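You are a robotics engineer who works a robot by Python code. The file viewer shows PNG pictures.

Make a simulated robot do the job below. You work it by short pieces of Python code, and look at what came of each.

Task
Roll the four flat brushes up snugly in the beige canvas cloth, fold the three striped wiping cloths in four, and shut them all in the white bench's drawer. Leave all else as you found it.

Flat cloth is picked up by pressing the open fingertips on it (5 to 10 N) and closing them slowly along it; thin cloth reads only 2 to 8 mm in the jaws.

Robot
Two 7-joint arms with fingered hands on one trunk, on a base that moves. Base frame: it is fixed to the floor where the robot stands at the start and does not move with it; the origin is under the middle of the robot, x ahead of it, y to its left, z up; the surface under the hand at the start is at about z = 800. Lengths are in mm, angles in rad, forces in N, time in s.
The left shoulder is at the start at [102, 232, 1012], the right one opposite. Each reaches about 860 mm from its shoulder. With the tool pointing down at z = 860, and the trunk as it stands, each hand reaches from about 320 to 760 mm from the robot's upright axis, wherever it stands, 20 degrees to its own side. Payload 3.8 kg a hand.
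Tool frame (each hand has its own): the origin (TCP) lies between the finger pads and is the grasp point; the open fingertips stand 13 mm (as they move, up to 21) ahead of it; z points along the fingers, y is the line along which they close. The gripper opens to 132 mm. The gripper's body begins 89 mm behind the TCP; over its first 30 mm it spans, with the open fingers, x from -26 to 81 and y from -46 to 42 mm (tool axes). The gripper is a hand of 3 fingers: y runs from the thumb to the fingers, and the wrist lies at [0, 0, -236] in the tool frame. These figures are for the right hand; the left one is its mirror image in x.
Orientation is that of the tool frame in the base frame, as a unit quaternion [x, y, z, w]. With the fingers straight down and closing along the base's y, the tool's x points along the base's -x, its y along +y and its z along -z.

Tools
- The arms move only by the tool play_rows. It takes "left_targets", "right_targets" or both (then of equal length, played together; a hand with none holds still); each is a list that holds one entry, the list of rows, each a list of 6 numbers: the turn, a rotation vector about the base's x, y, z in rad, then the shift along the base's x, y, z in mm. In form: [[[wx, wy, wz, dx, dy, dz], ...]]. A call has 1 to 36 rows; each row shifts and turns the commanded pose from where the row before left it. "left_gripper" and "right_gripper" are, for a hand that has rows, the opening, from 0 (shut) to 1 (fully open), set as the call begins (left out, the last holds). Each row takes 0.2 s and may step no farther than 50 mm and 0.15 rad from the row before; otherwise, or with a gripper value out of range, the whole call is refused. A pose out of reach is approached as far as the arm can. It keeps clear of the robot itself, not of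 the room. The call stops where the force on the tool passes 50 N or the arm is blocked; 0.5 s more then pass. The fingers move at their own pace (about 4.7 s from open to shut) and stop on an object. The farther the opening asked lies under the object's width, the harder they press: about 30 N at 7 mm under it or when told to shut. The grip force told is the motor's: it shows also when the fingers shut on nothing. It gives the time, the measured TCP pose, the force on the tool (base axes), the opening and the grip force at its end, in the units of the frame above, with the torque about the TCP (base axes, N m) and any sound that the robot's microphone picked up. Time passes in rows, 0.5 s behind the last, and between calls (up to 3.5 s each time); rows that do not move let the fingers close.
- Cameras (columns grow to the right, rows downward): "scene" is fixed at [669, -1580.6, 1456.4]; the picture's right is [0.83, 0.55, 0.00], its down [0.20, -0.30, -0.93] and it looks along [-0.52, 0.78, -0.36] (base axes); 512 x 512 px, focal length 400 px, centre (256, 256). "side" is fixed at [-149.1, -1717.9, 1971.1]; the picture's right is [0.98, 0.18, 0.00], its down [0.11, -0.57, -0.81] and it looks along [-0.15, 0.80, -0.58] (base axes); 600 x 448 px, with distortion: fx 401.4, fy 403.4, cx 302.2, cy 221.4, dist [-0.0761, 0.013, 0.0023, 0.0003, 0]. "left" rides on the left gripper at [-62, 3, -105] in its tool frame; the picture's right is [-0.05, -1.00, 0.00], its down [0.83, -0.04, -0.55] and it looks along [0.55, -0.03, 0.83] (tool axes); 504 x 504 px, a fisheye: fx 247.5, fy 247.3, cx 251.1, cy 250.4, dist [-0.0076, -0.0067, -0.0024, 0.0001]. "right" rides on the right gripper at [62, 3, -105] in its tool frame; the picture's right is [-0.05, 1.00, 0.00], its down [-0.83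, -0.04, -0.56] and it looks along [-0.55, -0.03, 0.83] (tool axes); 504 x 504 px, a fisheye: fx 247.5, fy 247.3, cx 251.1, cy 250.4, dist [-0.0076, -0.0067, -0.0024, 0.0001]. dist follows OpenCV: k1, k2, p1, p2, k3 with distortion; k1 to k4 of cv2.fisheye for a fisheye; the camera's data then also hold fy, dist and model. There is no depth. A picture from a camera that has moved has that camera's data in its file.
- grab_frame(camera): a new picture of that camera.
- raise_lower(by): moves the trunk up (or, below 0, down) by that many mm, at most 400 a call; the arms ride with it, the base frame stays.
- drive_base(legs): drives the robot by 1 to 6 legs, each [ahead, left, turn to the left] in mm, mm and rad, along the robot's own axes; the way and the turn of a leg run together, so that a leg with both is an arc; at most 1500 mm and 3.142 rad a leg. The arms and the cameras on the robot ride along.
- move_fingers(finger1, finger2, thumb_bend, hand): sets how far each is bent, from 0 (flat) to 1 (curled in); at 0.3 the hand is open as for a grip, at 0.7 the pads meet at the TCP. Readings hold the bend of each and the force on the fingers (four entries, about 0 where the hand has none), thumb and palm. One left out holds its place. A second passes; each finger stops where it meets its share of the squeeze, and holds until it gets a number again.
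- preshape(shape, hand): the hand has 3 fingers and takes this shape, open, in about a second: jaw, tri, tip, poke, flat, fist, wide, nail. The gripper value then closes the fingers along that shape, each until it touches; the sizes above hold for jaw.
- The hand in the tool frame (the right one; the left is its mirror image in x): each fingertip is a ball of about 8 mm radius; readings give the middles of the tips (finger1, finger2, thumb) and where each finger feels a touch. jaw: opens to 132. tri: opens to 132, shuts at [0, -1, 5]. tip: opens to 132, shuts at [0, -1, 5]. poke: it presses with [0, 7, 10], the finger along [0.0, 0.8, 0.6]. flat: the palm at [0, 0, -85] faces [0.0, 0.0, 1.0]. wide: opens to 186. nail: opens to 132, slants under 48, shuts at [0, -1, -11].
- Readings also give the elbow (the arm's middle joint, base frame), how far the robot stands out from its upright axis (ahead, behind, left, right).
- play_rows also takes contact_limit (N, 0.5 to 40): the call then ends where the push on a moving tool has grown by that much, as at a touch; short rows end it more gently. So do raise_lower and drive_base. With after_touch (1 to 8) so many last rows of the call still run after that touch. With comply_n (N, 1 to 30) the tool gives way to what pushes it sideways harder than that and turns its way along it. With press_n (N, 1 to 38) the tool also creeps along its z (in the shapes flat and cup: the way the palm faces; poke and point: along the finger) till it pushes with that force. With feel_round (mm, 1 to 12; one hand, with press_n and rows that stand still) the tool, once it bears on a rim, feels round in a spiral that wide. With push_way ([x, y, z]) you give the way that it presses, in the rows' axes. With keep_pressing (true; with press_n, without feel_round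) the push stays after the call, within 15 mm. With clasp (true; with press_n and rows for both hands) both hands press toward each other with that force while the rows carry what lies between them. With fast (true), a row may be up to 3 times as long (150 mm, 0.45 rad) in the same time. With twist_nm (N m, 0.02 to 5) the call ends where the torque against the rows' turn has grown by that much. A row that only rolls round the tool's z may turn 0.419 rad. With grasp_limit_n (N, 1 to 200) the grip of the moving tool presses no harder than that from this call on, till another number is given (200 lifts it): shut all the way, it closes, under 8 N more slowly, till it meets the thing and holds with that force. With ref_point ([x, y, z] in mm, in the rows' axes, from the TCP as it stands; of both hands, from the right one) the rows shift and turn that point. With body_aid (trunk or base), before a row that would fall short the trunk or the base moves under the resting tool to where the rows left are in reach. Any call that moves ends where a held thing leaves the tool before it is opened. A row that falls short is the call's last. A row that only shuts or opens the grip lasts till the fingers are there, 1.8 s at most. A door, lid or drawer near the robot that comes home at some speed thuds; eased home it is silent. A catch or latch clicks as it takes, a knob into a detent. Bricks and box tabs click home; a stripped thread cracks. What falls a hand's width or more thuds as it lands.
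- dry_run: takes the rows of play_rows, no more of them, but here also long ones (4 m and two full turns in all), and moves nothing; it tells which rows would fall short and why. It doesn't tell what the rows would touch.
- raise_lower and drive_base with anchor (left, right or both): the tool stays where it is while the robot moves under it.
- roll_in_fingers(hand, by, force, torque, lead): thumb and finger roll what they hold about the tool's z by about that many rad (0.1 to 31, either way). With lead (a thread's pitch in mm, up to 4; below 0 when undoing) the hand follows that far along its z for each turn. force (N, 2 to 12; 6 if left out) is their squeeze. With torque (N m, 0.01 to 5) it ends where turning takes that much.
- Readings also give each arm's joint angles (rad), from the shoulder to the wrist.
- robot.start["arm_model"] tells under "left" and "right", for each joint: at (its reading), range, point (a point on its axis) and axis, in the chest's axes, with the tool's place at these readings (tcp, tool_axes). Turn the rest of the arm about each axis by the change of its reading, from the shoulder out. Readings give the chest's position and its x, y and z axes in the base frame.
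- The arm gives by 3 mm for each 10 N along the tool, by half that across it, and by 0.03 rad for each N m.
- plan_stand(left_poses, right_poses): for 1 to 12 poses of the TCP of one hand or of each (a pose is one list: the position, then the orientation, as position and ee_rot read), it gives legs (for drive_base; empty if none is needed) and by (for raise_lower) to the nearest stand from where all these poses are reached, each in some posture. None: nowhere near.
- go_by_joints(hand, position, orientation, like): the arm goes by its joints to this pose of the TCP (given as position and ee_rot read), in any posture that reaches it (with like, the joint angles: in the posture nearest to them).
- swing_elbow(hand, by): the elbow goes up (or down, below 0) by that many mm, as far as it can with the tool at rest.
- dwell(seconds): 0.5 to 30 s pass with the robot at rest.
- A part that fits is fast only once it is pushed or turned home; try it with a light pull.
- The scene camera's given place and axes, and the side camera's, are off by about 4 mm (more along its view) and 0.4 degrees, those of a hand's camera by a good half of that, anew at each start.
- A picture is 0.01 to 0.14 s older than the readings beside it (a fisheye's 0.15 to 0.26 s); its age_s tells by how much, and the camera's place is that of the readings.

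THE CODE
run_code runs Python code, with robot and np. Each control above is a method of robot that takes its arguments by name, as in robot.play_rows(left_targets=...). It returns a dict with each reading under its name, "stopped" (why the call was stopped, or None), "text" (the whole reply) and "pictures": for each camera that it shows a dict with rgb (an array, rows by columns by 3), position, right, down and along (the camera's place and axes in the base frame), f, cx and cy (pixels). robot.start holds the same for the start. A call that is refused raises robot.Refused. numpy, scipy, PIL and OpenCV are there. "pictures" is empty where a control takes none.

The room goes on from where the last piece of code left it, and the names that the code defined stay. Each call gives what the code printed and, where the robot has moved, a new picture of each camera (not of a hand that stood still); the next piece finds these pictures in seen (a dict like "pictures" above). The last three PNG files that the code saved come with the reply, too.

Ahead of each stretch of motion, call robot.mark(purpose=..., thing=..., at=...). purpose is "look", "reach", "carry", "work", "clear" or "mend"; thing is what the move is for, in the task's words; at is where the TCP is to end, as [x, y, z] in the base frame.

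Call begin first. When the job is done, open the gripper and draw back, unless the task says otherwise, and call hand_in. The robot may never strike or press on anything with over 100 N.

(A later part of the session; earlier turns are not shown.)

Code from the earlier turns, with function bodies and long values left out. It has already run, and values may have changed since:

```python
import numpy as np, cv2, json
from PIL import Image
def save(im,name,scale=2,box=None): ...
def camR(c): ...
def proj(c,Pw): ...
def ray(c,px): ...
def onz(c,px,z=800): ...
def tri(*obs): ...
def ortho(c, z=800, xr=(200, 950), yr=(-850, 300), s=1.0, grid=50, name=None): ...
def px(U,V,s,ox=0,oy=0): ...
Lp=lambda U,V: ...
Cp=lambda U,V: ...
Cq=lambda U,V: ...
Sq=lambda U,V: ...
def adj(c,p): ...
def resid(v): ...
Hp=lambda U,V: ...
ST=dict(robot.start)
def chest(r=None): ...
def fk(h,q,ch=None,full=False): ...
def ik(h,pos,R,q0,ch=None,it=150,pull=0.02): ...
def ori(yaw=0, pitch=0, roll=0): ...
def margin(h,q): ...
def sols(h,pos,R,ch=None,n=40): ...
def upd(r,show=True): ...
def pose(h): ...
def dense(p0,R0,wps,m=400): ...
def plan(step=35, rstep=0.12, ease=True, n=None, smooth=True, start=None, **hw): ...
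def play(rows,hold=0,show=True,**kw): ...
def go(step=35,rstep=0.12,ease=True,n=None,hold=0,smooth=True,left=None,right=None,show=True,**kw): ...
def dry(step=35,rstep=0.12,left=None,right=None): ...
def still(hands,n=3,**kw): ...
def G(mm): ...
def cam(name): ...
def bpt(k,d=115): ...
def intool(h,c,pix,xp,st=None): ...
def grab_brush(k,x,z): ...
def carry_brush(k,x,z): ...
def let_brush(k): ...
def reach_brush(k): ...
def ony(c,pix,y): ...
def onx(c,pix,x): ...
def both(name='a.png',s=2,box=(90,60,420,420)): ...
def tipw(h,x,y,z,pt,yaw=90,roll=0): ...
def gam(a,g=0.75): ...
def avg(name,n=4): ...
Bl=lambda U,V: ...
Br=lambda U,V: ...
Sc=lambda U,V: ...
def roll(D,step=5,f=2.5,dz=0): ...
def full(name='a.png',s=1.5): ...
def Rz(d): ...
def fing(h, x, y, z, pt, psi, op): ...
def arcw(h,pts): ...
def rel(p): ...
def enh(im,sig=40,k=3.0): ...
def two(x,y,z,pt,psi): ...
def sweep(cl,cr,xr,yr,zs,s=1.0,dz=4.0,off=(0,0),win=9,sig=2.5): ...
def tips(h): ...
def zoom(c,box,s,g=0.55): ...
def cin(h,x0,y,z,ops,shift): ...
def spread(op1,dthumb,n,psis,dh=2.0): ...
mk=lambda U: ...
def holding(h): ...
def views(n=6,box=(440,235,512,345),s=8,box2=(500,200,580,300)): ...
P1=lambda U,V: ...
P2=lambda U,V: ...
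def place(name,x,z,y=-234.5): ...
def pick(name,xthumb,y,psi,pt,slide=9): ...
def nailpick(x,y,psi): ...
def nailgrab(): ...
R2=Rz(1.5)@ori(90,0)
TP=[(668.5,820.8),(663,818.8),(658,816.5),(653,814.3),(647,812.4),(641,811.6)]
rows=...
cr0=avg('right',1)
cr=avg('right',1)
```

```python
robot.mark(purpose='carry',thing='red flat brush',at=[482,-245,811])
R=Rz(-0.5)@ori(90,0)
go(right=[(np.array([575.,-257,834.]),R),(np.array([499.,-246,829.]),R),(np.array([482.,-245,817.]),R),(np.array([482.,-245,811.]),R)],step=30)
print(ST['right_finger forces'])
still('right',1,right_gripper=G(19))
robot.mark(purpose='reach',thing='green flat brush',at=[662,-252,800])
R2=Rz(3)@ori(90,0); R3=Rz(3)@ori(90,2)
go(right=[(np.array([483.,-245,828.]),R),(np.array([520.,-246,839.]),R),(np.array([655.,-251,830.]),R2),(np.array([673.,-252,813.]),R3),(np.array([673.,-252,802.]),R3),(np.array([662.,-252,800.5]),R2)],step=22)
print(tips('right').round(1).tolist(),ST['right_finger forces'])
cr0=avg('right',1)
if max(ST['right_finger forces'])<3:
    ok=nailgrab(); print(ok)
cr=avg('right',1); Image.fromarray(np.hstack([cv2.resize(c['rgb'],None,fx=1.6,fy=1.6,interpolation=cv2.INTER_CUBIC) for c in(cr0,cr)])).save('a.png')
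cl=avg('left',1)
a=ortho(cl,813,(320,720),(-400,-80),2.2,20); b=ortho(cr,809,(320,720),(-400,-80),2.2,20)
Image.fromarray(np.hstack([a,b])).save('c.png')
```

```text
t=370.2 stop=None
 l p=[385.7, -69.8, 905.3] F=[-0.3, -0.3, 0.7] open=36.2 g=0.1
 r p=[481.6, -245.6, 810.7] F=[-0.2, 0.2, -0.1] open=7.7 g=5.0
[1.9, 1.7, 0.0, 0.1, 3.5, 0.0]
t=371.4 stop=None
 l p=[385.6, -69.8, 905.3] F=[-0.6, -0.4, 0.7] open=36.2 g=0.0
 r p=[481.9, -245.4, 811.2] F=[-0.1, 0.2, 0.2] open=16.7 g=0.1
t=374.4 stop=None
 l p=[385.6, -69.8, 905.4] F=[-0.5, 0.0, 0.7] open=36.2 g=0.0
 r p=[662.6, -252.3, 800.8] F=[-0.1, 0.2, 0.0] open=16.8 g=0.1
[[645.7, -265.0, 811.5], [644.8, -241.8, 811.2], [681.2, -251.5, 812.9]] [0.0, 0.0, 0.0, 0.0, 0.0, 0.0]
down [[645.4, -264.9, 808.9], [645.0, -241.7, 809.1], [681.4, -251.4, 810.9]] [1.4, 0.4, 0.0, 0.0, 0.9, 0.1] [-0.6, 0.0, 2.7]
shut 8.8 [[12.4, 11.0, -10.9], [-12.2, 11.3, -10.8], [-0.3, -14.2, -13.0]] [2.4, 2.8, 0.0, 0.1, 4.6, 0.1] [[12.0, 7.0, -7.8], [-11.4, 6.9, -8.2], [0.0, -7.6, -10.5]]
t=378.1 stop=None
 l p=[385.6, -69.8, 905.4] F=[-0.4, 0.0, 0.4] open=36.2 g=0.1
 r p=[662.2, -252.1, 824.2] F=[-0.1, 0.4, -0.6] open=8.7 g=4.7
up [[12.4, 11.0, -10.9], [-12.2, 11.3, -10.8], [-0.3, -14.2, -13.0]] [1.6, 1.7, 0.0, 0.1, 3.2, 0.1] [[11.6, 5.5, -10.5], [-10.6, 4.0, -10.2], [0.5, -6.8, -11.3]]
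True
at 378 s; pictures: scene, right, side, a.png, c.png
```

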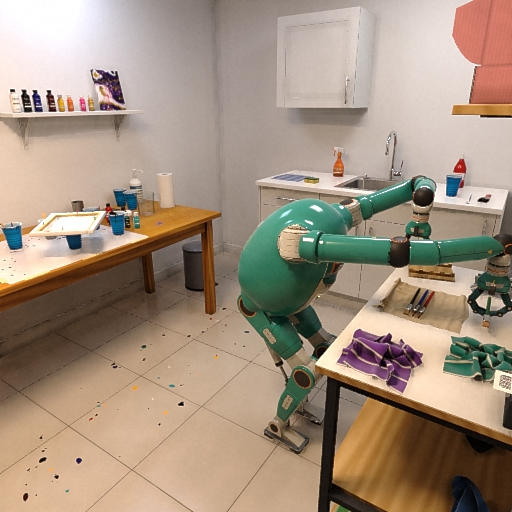

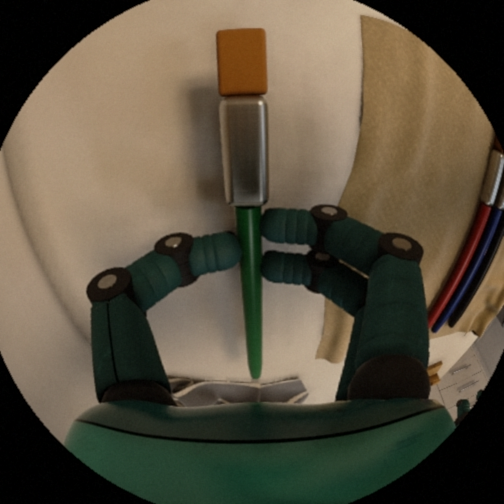

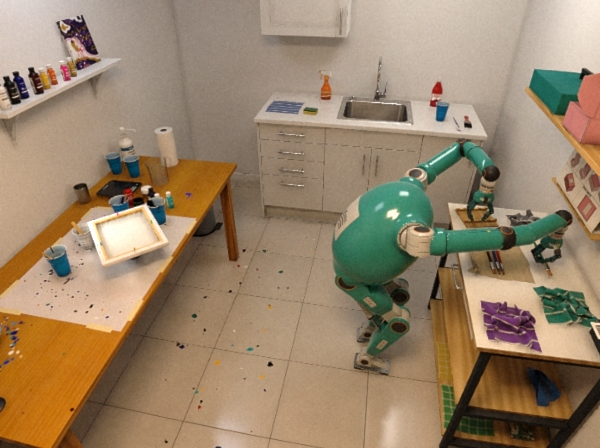

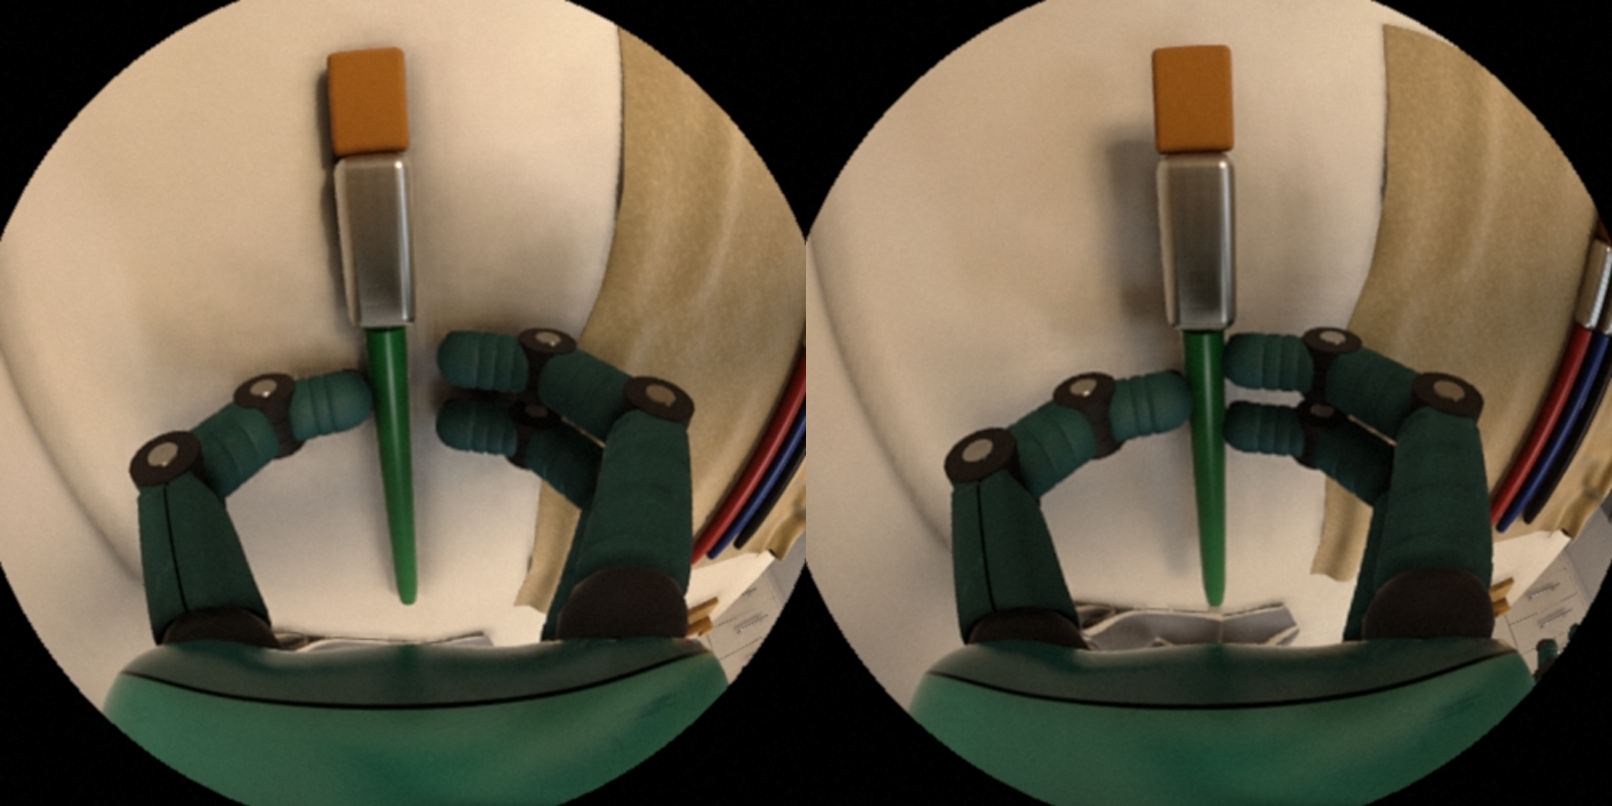

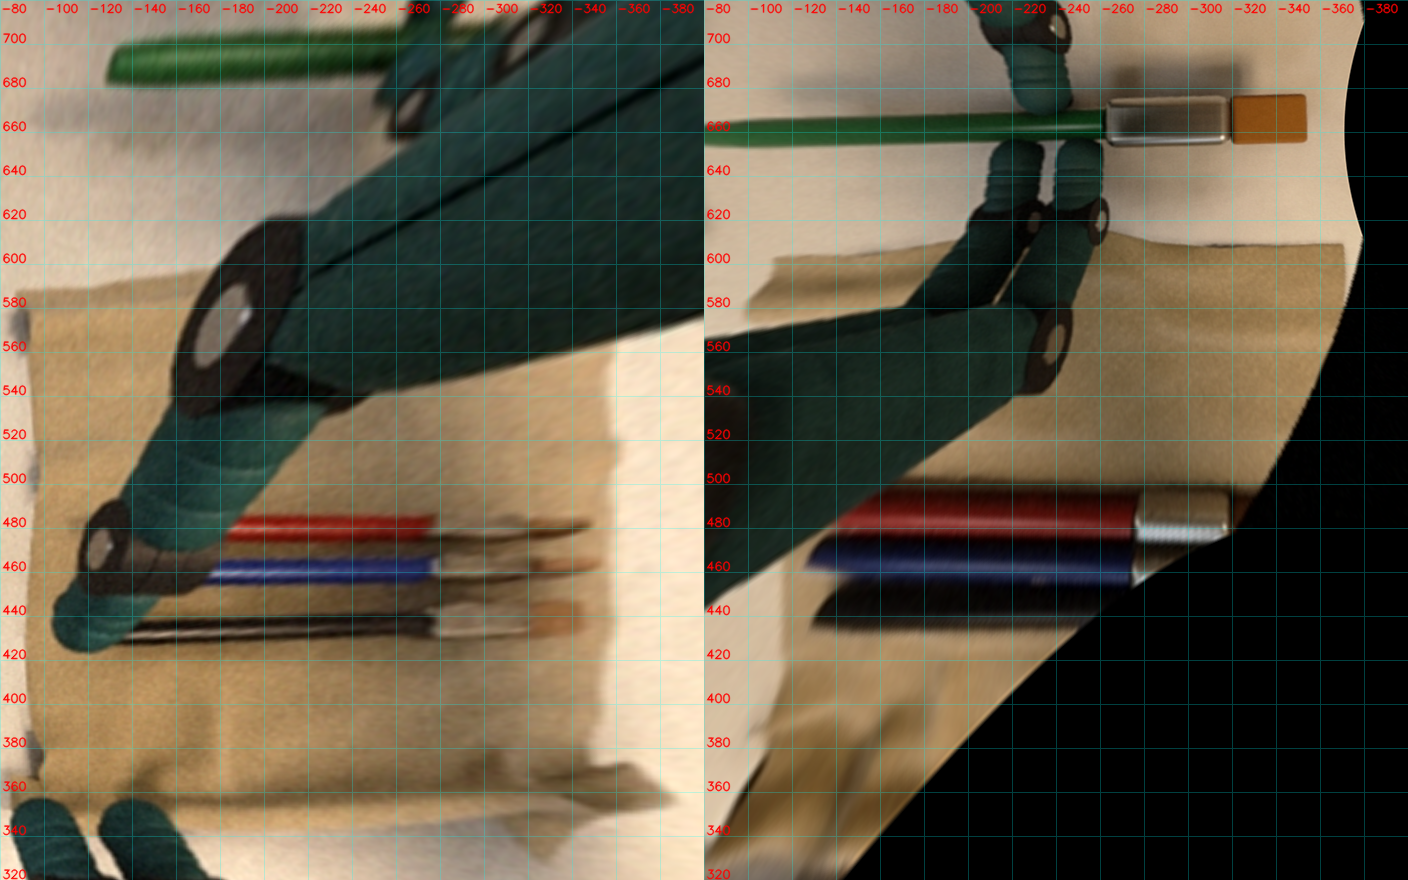

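```python
robot.mark(purpose='carry',thing='green flat brush',at=[470,-252,815])
R=Rz(-0.3)@ori(90,0)
go(right=[(np.array([600.,-252,838.]),R),(np.array([490.,-252,836.]),R),(np.array([470.,-252,823.]),R),(np.array([470.,-252,815.]),R)],step=30)
print(ST['right_finger forces'])
still('right',1,right_gripper=G(26))
robot.mark(purpose='reach',thing='near hem of the beige canvas cloth',at=[358,-305,870])
R0=ori(90,0)
go(right=[(np.array([469.,-253,836.]),R),(np.array([440.,-268,862.]),R0),(np.array([375.,-302,872.]),R0)],step=30)
upd(robot.preshape(shape='jaw',hand='right'))
cr=avg('right',2); cl=avg('left',2)
a=ortho(cl,813,(300,640),(-400,-80),2.4,20); b=ortho(cr,809,(300,640),(-400,-80),2.4,20)
Image.fromarray(np.hstack([a,b])).save('c.png')
Image.fromarray(np.hstack([cv2.resize(c['rgb'],None,fx=1.6,fy=1.6,interpolation=cv2.INTER_CUBIC) for c in(cl,cr)])).save('a.png')
```

```text
t=380.4 stop=None
 l p=[385.7, -69.7, 905.4] F=[-0.4, 0.0, 1.1] open=36.2 g=0.1
 r p=[470.0, -251.7, 815.6] F=[-0.1, 0.2, 0.0] open=8.7 g=5.3
[1.5, 1.7, 0.0, 0.1, 3.4, 0.1]
t=381.7 stop=None
 l p=[385.6, -69.8, 905.3] F=[-0.2, 0.1, 0.8] open=36.2 g=0.0
 r p=[470.1, -251.7, 815.4] F=[-0.2, 0.1, 0.1] open=24.8 g=0.0
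t=383.5 stop=None
 l p=[385.6, -69.7, 905.3] F=[-0.5, -0.1, 1.0] open=36.2 g=0.1
 r p=[375.3, -301.8, 872.0] F=[-0.4, -0.2, 0.1] open=24.8 g=0.1
t=384.4 stop=None
 l p=[385.6, -69.8, 905.4] F=[-0.3, -0.3, 1.0] open=36.2 g=0.1
 r p=[375.5, -301.8, 872.2] F=[-0.2, 0.2, 0.2] open=129.2 g=0.0
at 384 s; pictures: scene, right, side, c.png, a.png
```

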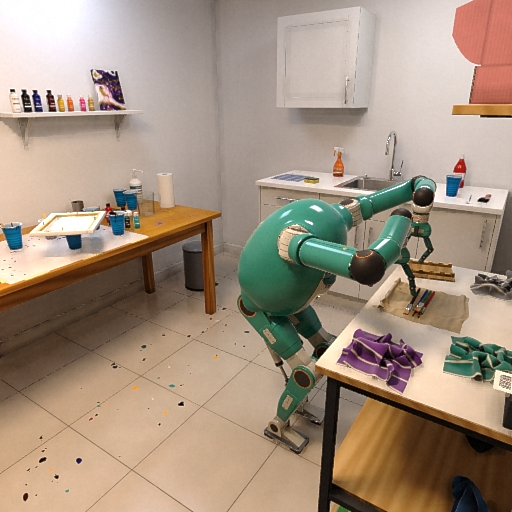

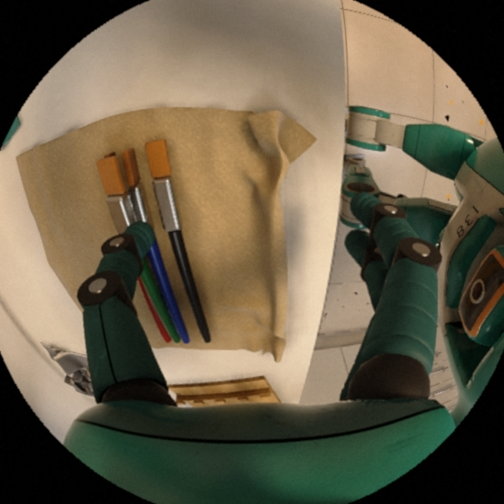

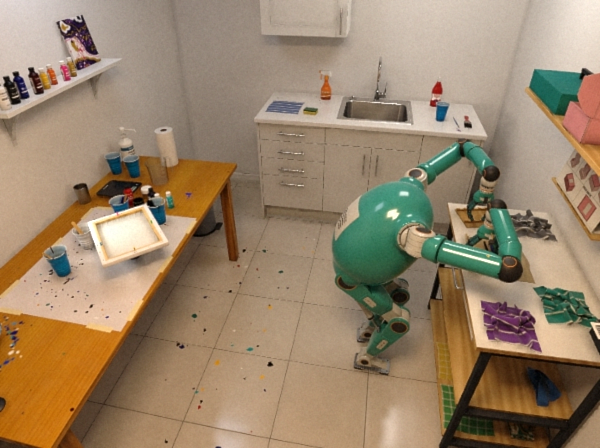

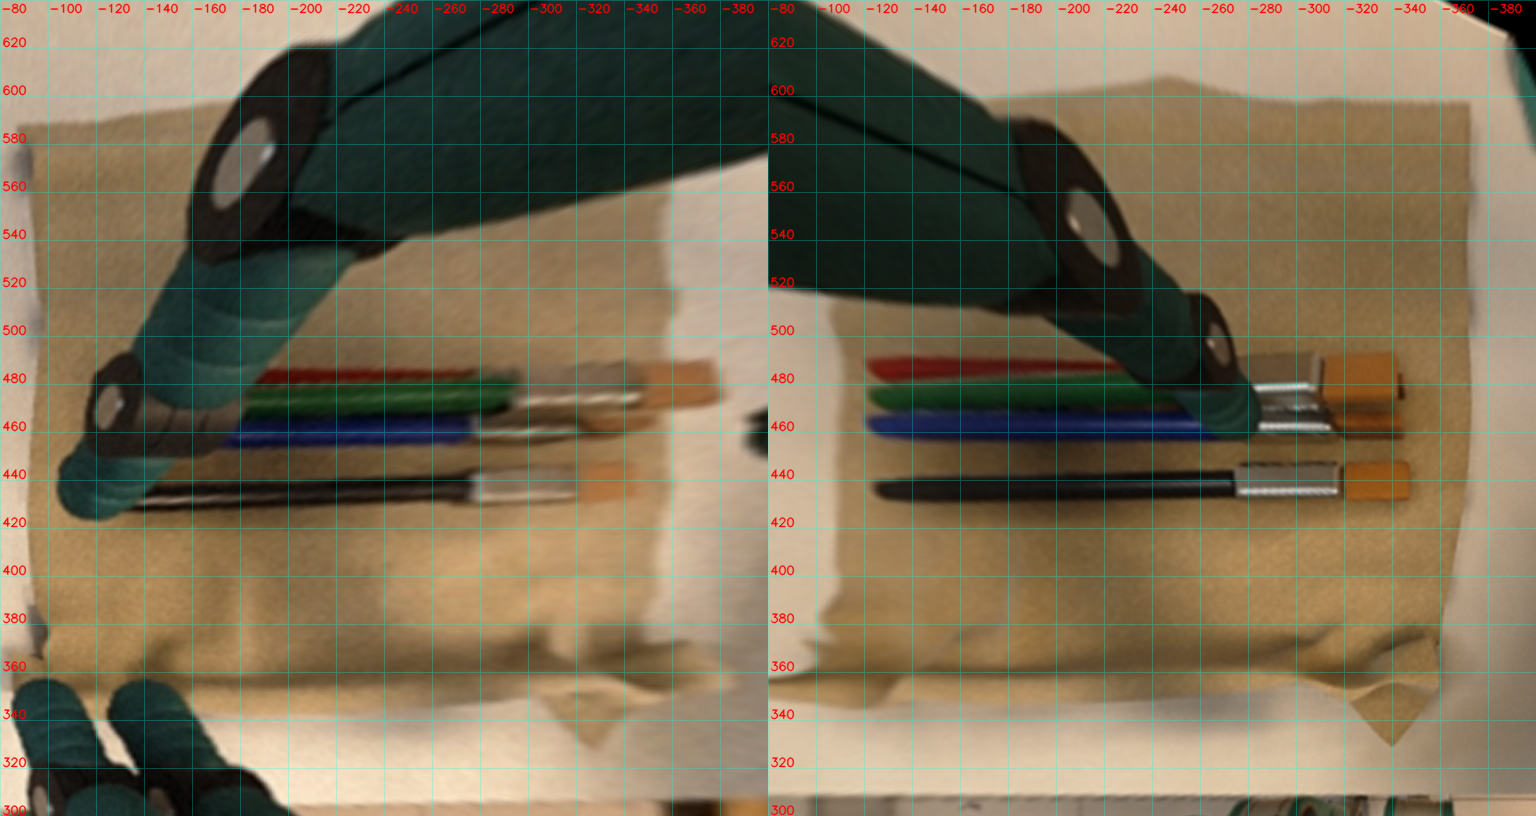

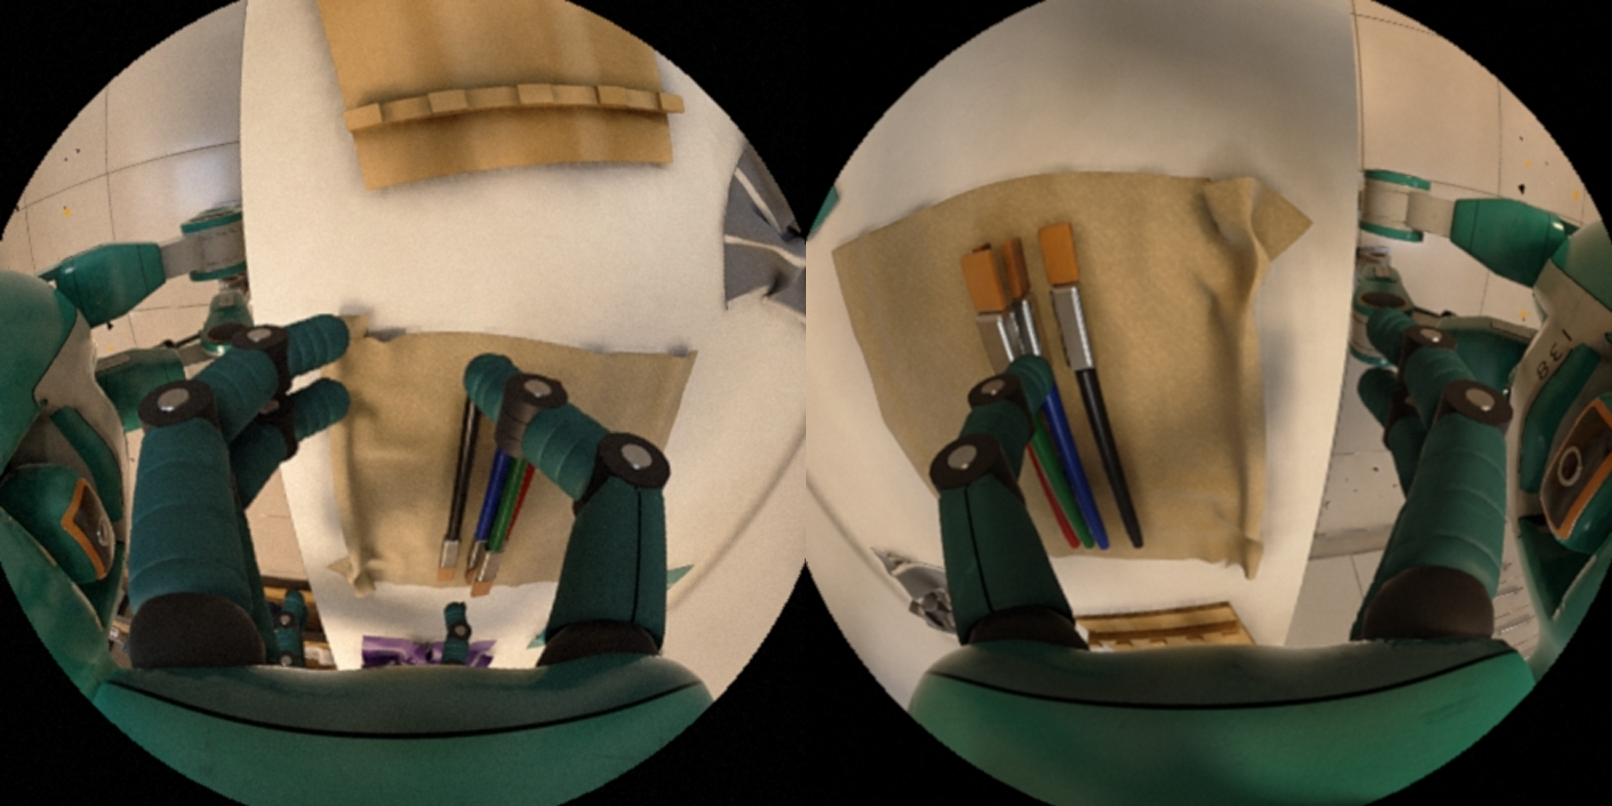

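```python
robot.mark(purpose='reach',thing='near hem of the beige canvas cloth',at=[359,-298,819])
R0=ori(90,0)
go(left=[(np.array([362.,-140,880.]),R0),(np.array([355.,-162,848.]),R0)],right=[(np.array([364.,-299,862.]),R0),(np.array([359.,-298,844.]),R0)],n=14,left_gripper=G(30),right_gripper=G(30))
go(left=[(np.array([355.,-162,823.5]),R0)],right=[(np.array([359.,-298,819.3]),R0)],n=4)
print(tips('left').round(1).tolist(),tips('right').round(1).tolist(),ST['left_finger forces'],ST['right_finger forces'])
cr=avg('right',1); cl=avg('left',1)
Image.fromarray(np.hstack([cv2.resize(c['rgb'],None,fx=1.6,fy=1.6,interpolation=cv2.INTER_CUBIC) for c in(cl,cr)])).save('a.png')
```

```text
t=387.7 stop=None
 l p=[354.9, -162.5, 848.3] F=[-0.5, -0.2, 1.1] open=29.6 g=0.1
 r p=[359.1, -298.2, 843.5] F=[-0.1, 0.3, 0.1] open=30.9 g=0.0
t=388.9 stop=None
 l p=[355.0, -161.8, 823.6] F=[-0.5, 0.0, 1.0] open=29.6 g=0.0
 r p=[358.9, -297.6, 819.8] F=[0.0, 0.2, 0.1] open=30.9 g=0.0
[[331.9, -149.8, 818.7], [333.8, -173.8, 818.3], [379.1, -162.4, 819.4]] [[335.9, -310.3, 814.4], [335.6, -285.7, 814.7], [383.1, -297.4, 816.4]] [0.0, 0.0, 0.0, 0.0, 0.0, 0.0] [0.0, 0.0, 0.0, 0.1, 0.0, 0.0]
at 389 s; pictures: scene, right, left, side, a.png
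```

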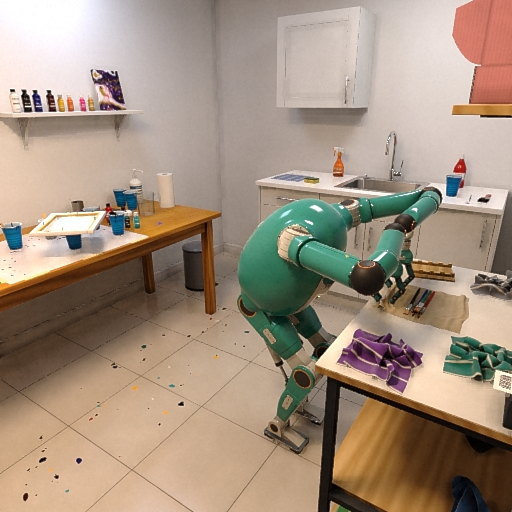

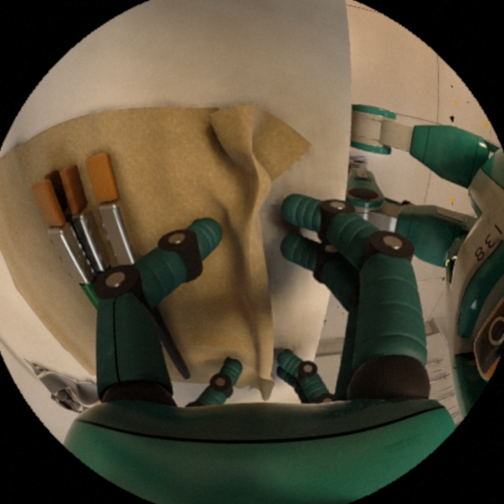

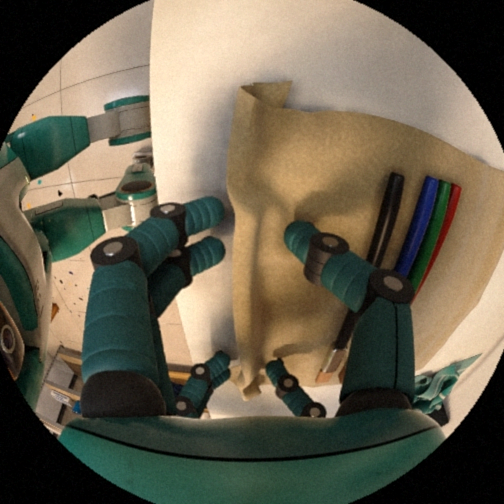

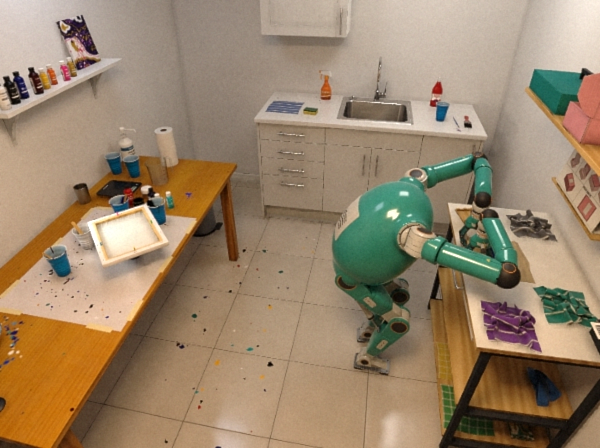

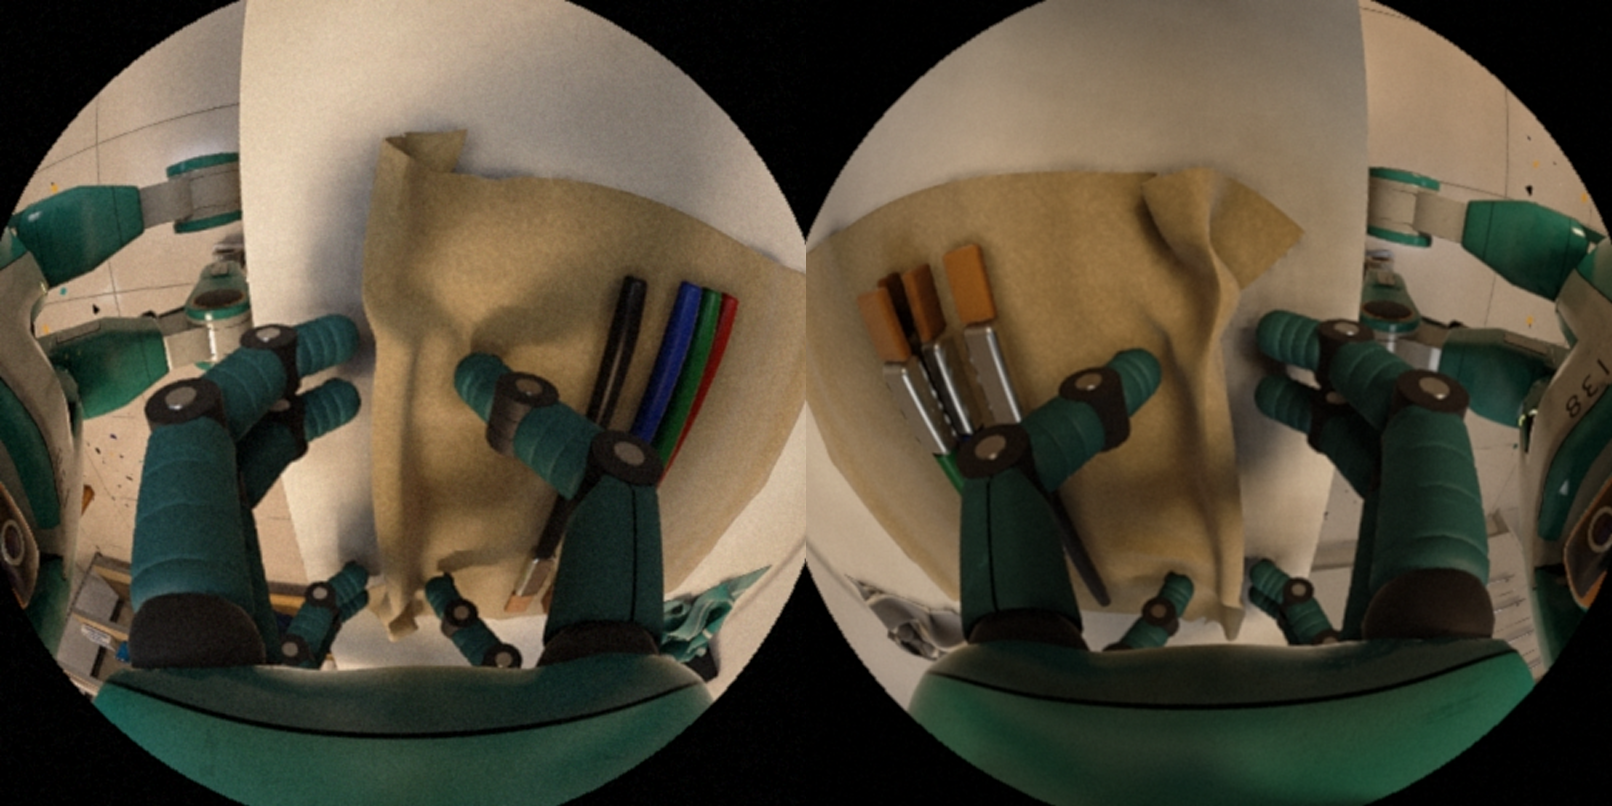

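```python
go(left=[(np.array([353.,-162,823.5]),R0)],right=[(np.array([357.,-298,819.3]),R0)],n=7,ease=False,left_gripper=0,right_gripper=0,grasp_limit_n=25)
print(holding('left'),holding('right'))
if min(holding('left'),holding('right'))>7:
    robot.mark(purpose='work',thing='beige canvas cloth, first turn over the brushes',at=[438,-298,893])
    P=[(360,830),(374,856),(402,880),(436,892)]
    go(left=[(np.array([x-3.,-162,z+4]),R0) for x,z in P],right=[(np.array([x,-298.,z]),R0) for x,z in P],step=14)
    print(holding('left'),holding('right'))
cr=avg('right',1); cl=avg('left',1)
Image.fromarray(np.hstack([cv2.resize(c['rgb'],None,fx=1.6,fy=1.6,interpolation=cv2.INTER_CUBIC) for c in(cl,cr)])).save('a.png')
sc,sd=views(3,(360,250,490,345),7,(450,215,550,288))
```

```text
t=392.5 stop=None
 l p=[353.8, -162.9, 823.4] F=[0.0, -3.9, 0.4] open=0.0 g=24.8
 r p=[357.3, -297.6, 818.9] F=[0.2, 3.6, 0.6] open=0.0 g=24.9
10.0 9.4
t=394.9 stop=None
 l p=[431.4, -162.8, 896.0] F=[-0.6, -4.0, 0.1] open=0.0 g=25.5
 r p=[434.8, -297.9, 891.5] F=[-0.2, 3.8, -0.1] open=0.0 g=24.8
10.0 9.4
at 401 s; pictures: scene, right, left, side, a.png, b.png
```

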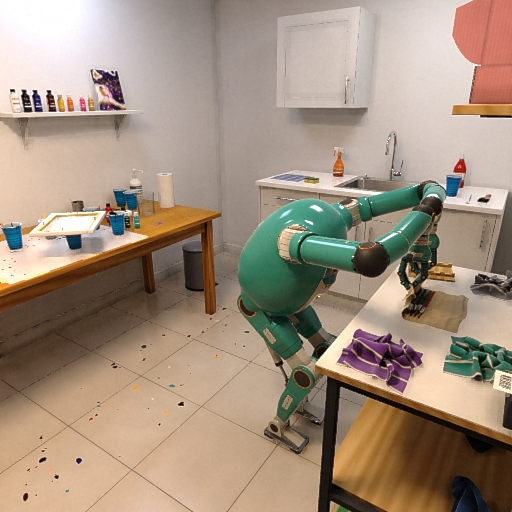

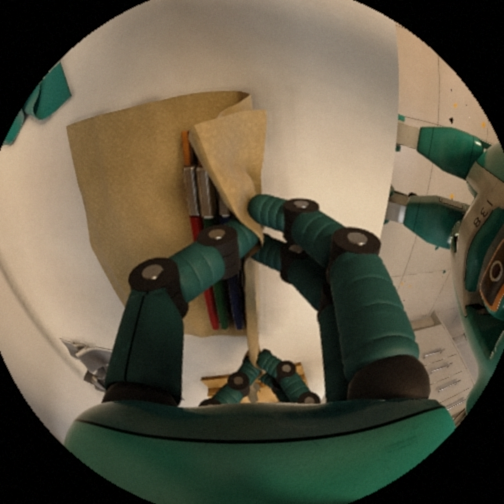

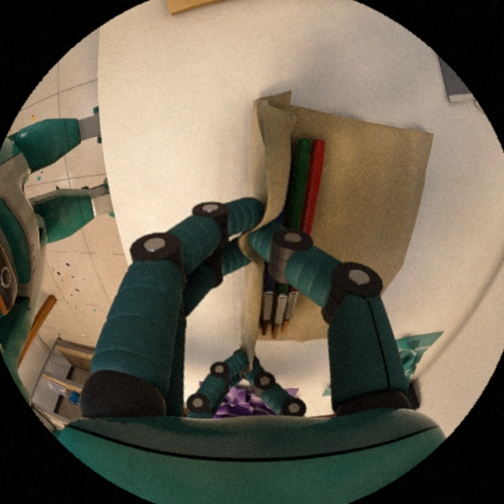

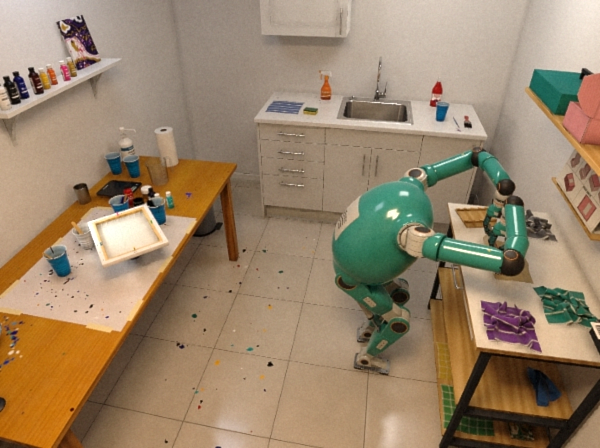

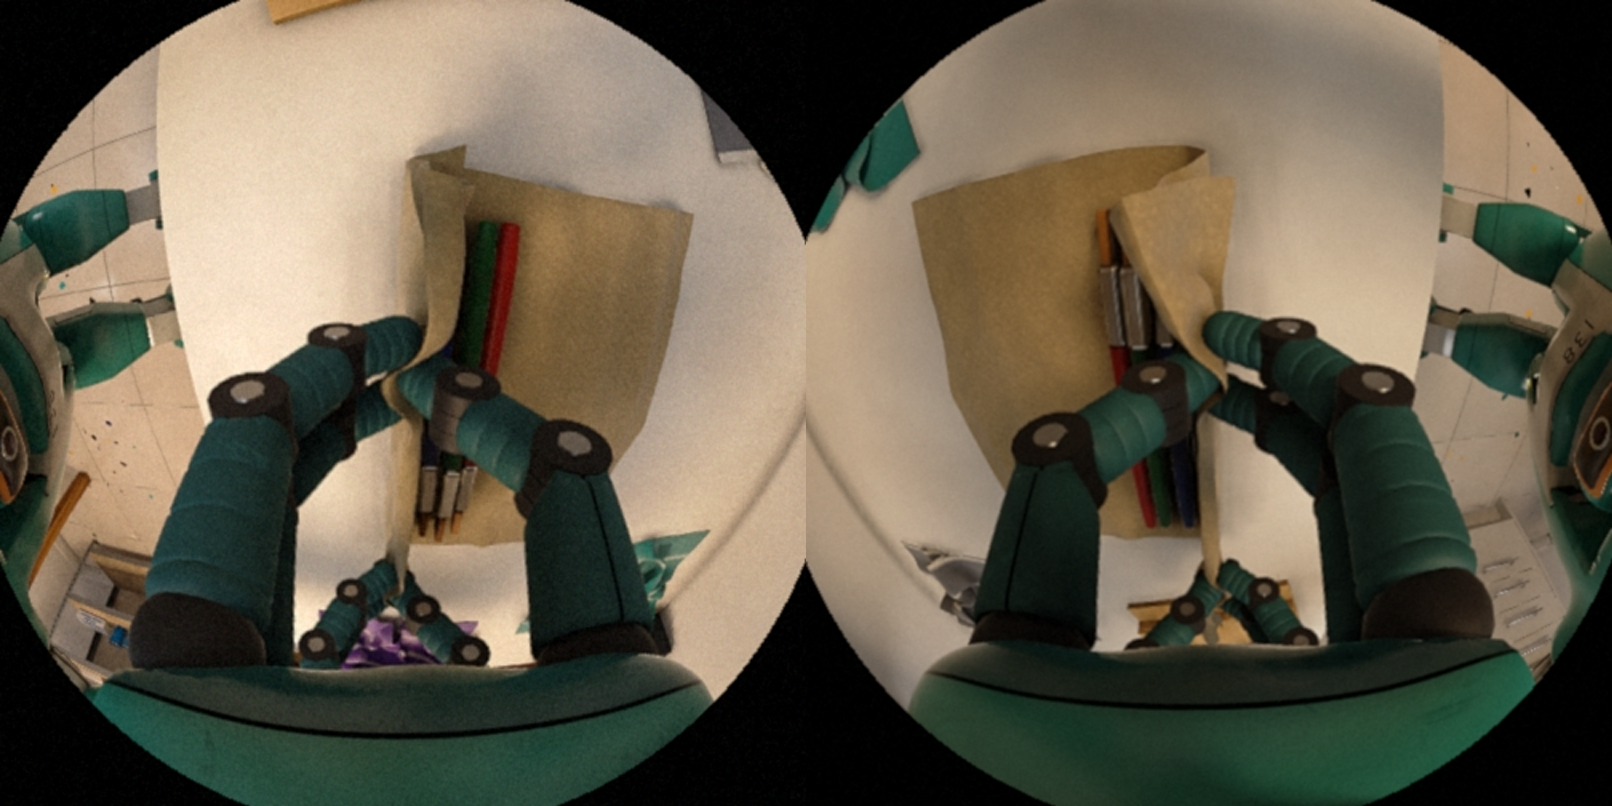

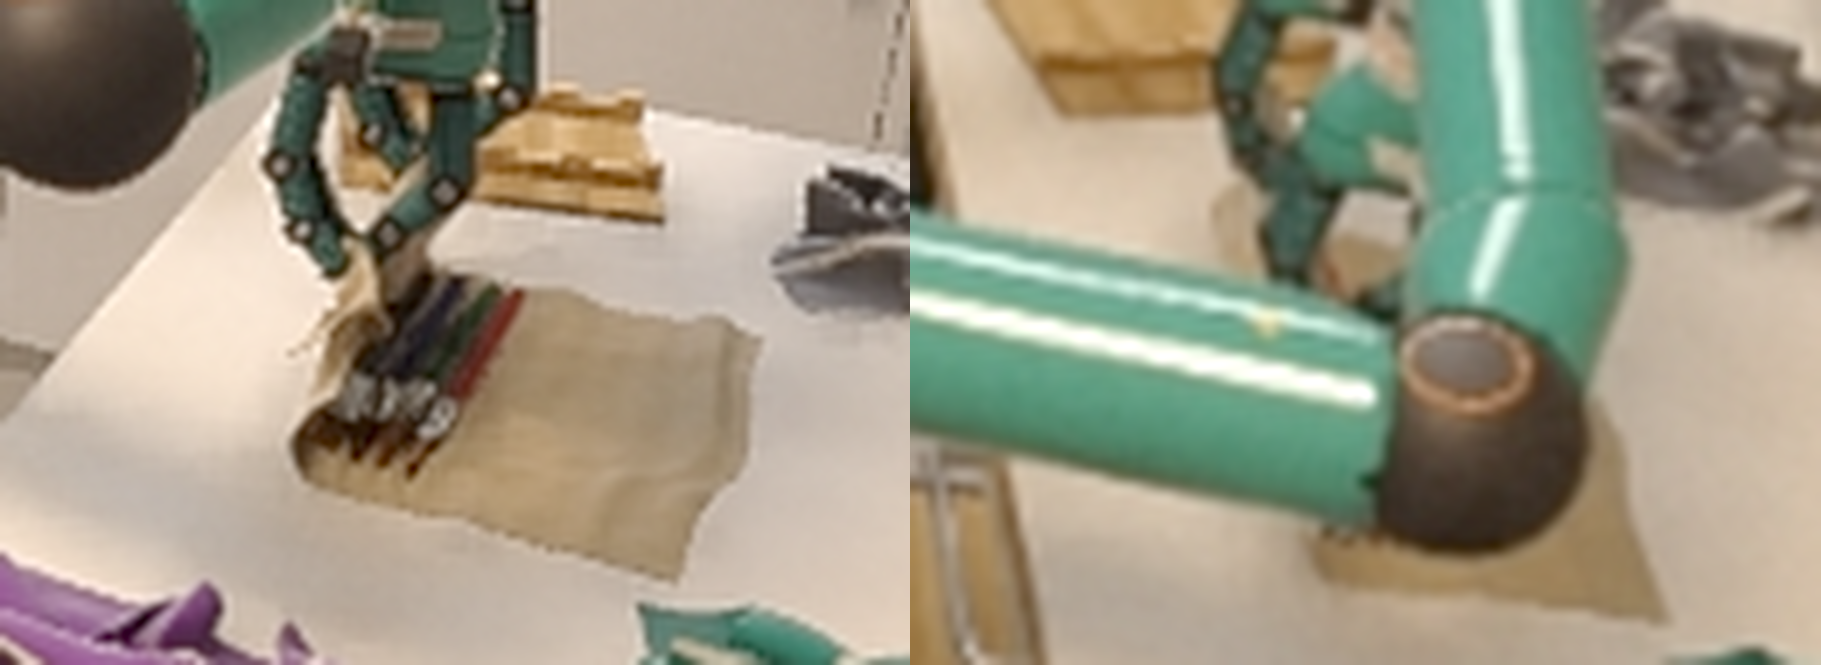

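```python
a=ortho(cl,813,(360,640),(-400,-80),2.5,20); b=ortho(cr,809,(360,640),(-400,-80),2.5,20)
Image.fromarray(np.hstack([a,b])).save('c.png')
Image.fromarray(zoom(cr,(150,80,310,260),6,0.7)).save('a.png')
```

```text
at 401 s; pictures: c.png, a.png
```

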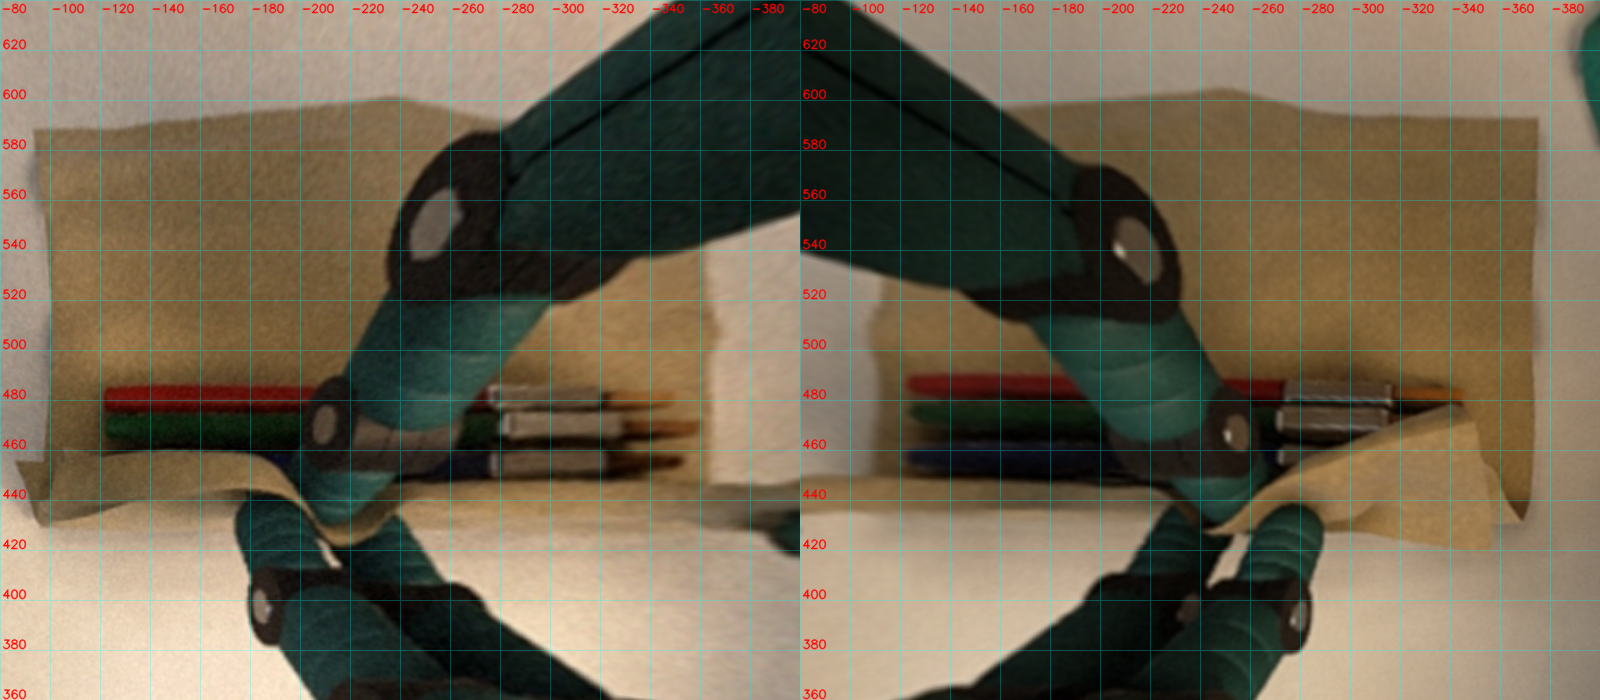

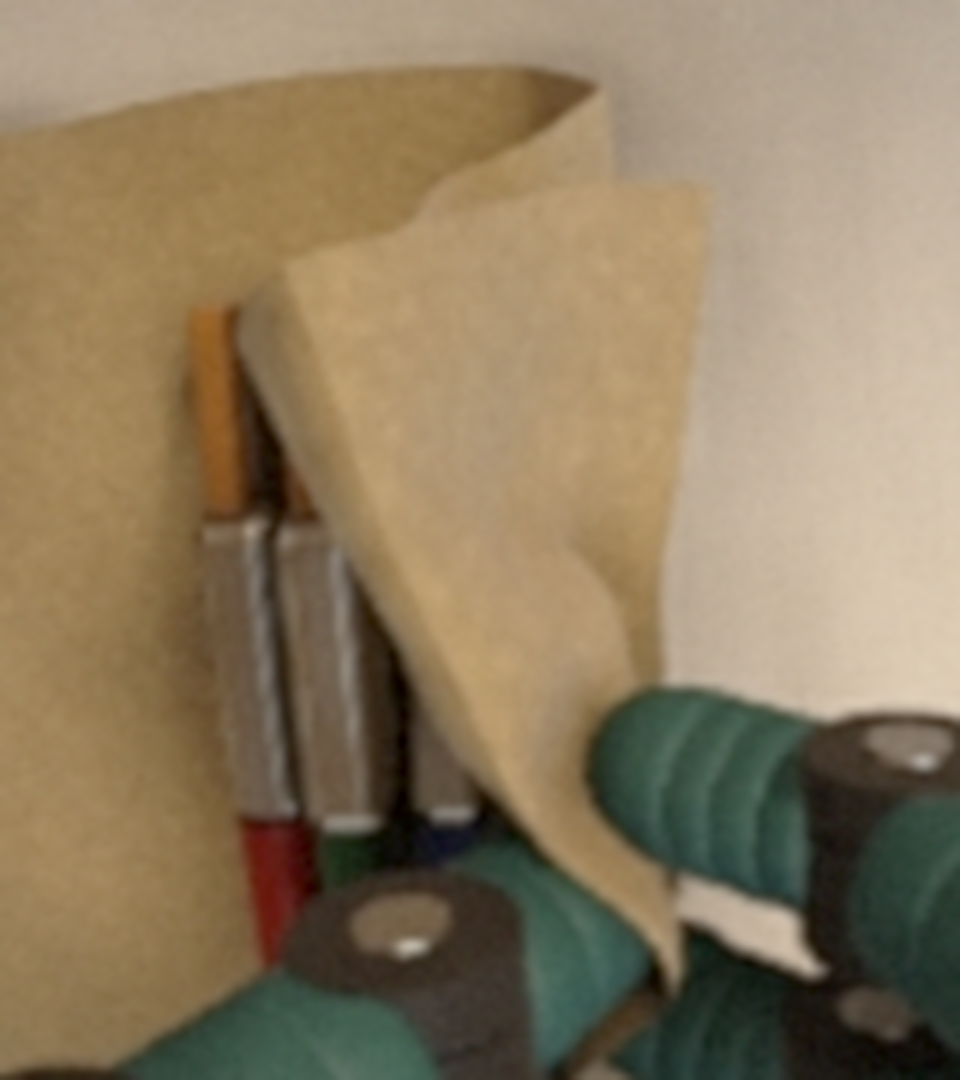

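```python
BZ={'left':806.6,'right':802.7}   # told height of the bench for each hand
DX={'left':-3.0,'right':0.0}
def mouth(h,x,y,ht,pt,psi=0):
    R=Rz(psi)@ori(90,pt); return (np.array([x+DX[h],y,BZ[h]+ht])-5*R[:,2],R)
P=[(453,94,-3),(480,90,-9),(505,70,-16),(516,45,-22),(515,26,-25),(510.5,15,-25)]
W={'left':[mouth('left',x,-163,ht,pt) for x,ht,pt in P],'right':[mouth('right',x,-297.5,ht,pt) for x,ht,pt in P]}
rows=plan(14,0.12,True,None,True,**W)
print(robot.dry_run(**{h+'_targets':[r.round(4).tolist()] for h,r in rows.items()})['text'])
```

```text
every row is in reach
left fingertips at the last pose, as now bent (base frame): [[504.0, -149.0, 822.0], [502.0, -173.0, 823.0], [512.0, -161.0, 819.0]]
right fingertips at the last pose, as now bent (base frame): [[505.0, -310.0, 819.0], [506.0, -286.0, 819.0], [515.0, -298.0, 816.0]]
at 406 s; pictures: scene, side
```

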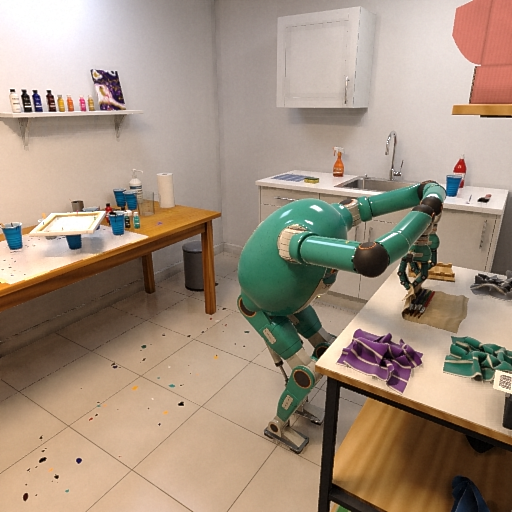

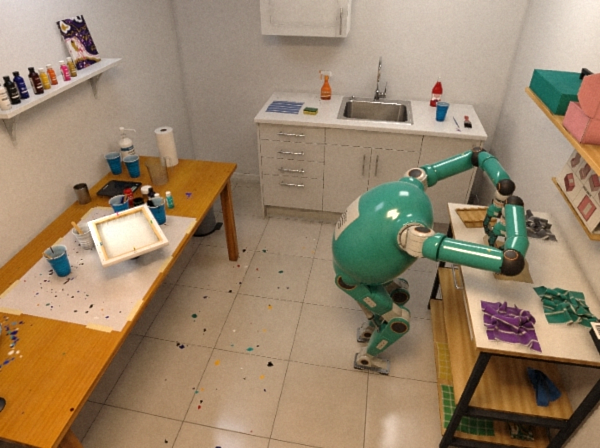

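```python
go(left=W['left'][:3],right=W['right'][:3],step=14)
print(holding('left'),holding('right'))
cr=avg('right',1); cl=avg('left',1)
Image.fromarray(np.hstack([cv2.resize(c['rgb'],None,fx=1.6,fy=1.6,interpolation=cv2.INTER_CUBIC) for c in(cl,cr)])).save('a.png')
a=ortho(cl,813,(400,640),(-400,-80),2.5,20); b=ortho(cr,809,(400,640),(-400,-80),2.5,20)
Image.fromarray(np.hstack([a,b])).save('c.png')
sc,sd=views(2,(380,260,490,345),8,(460,225,550,288))
```

```text
t=412.5 stop=None
 l p=[503.5, -162.7, 881.5] F=[-0.5, -3.2, 0.7] open=0.0 g=24.5
 r p=[506.2, -297.2, 877.4] F=[-0.2, 3.4, -0.1] open=0.0 g=24.7
10.3 9.4
at 412 s; pictures: scene, right, left, side, a.png, c.png, b.png
```

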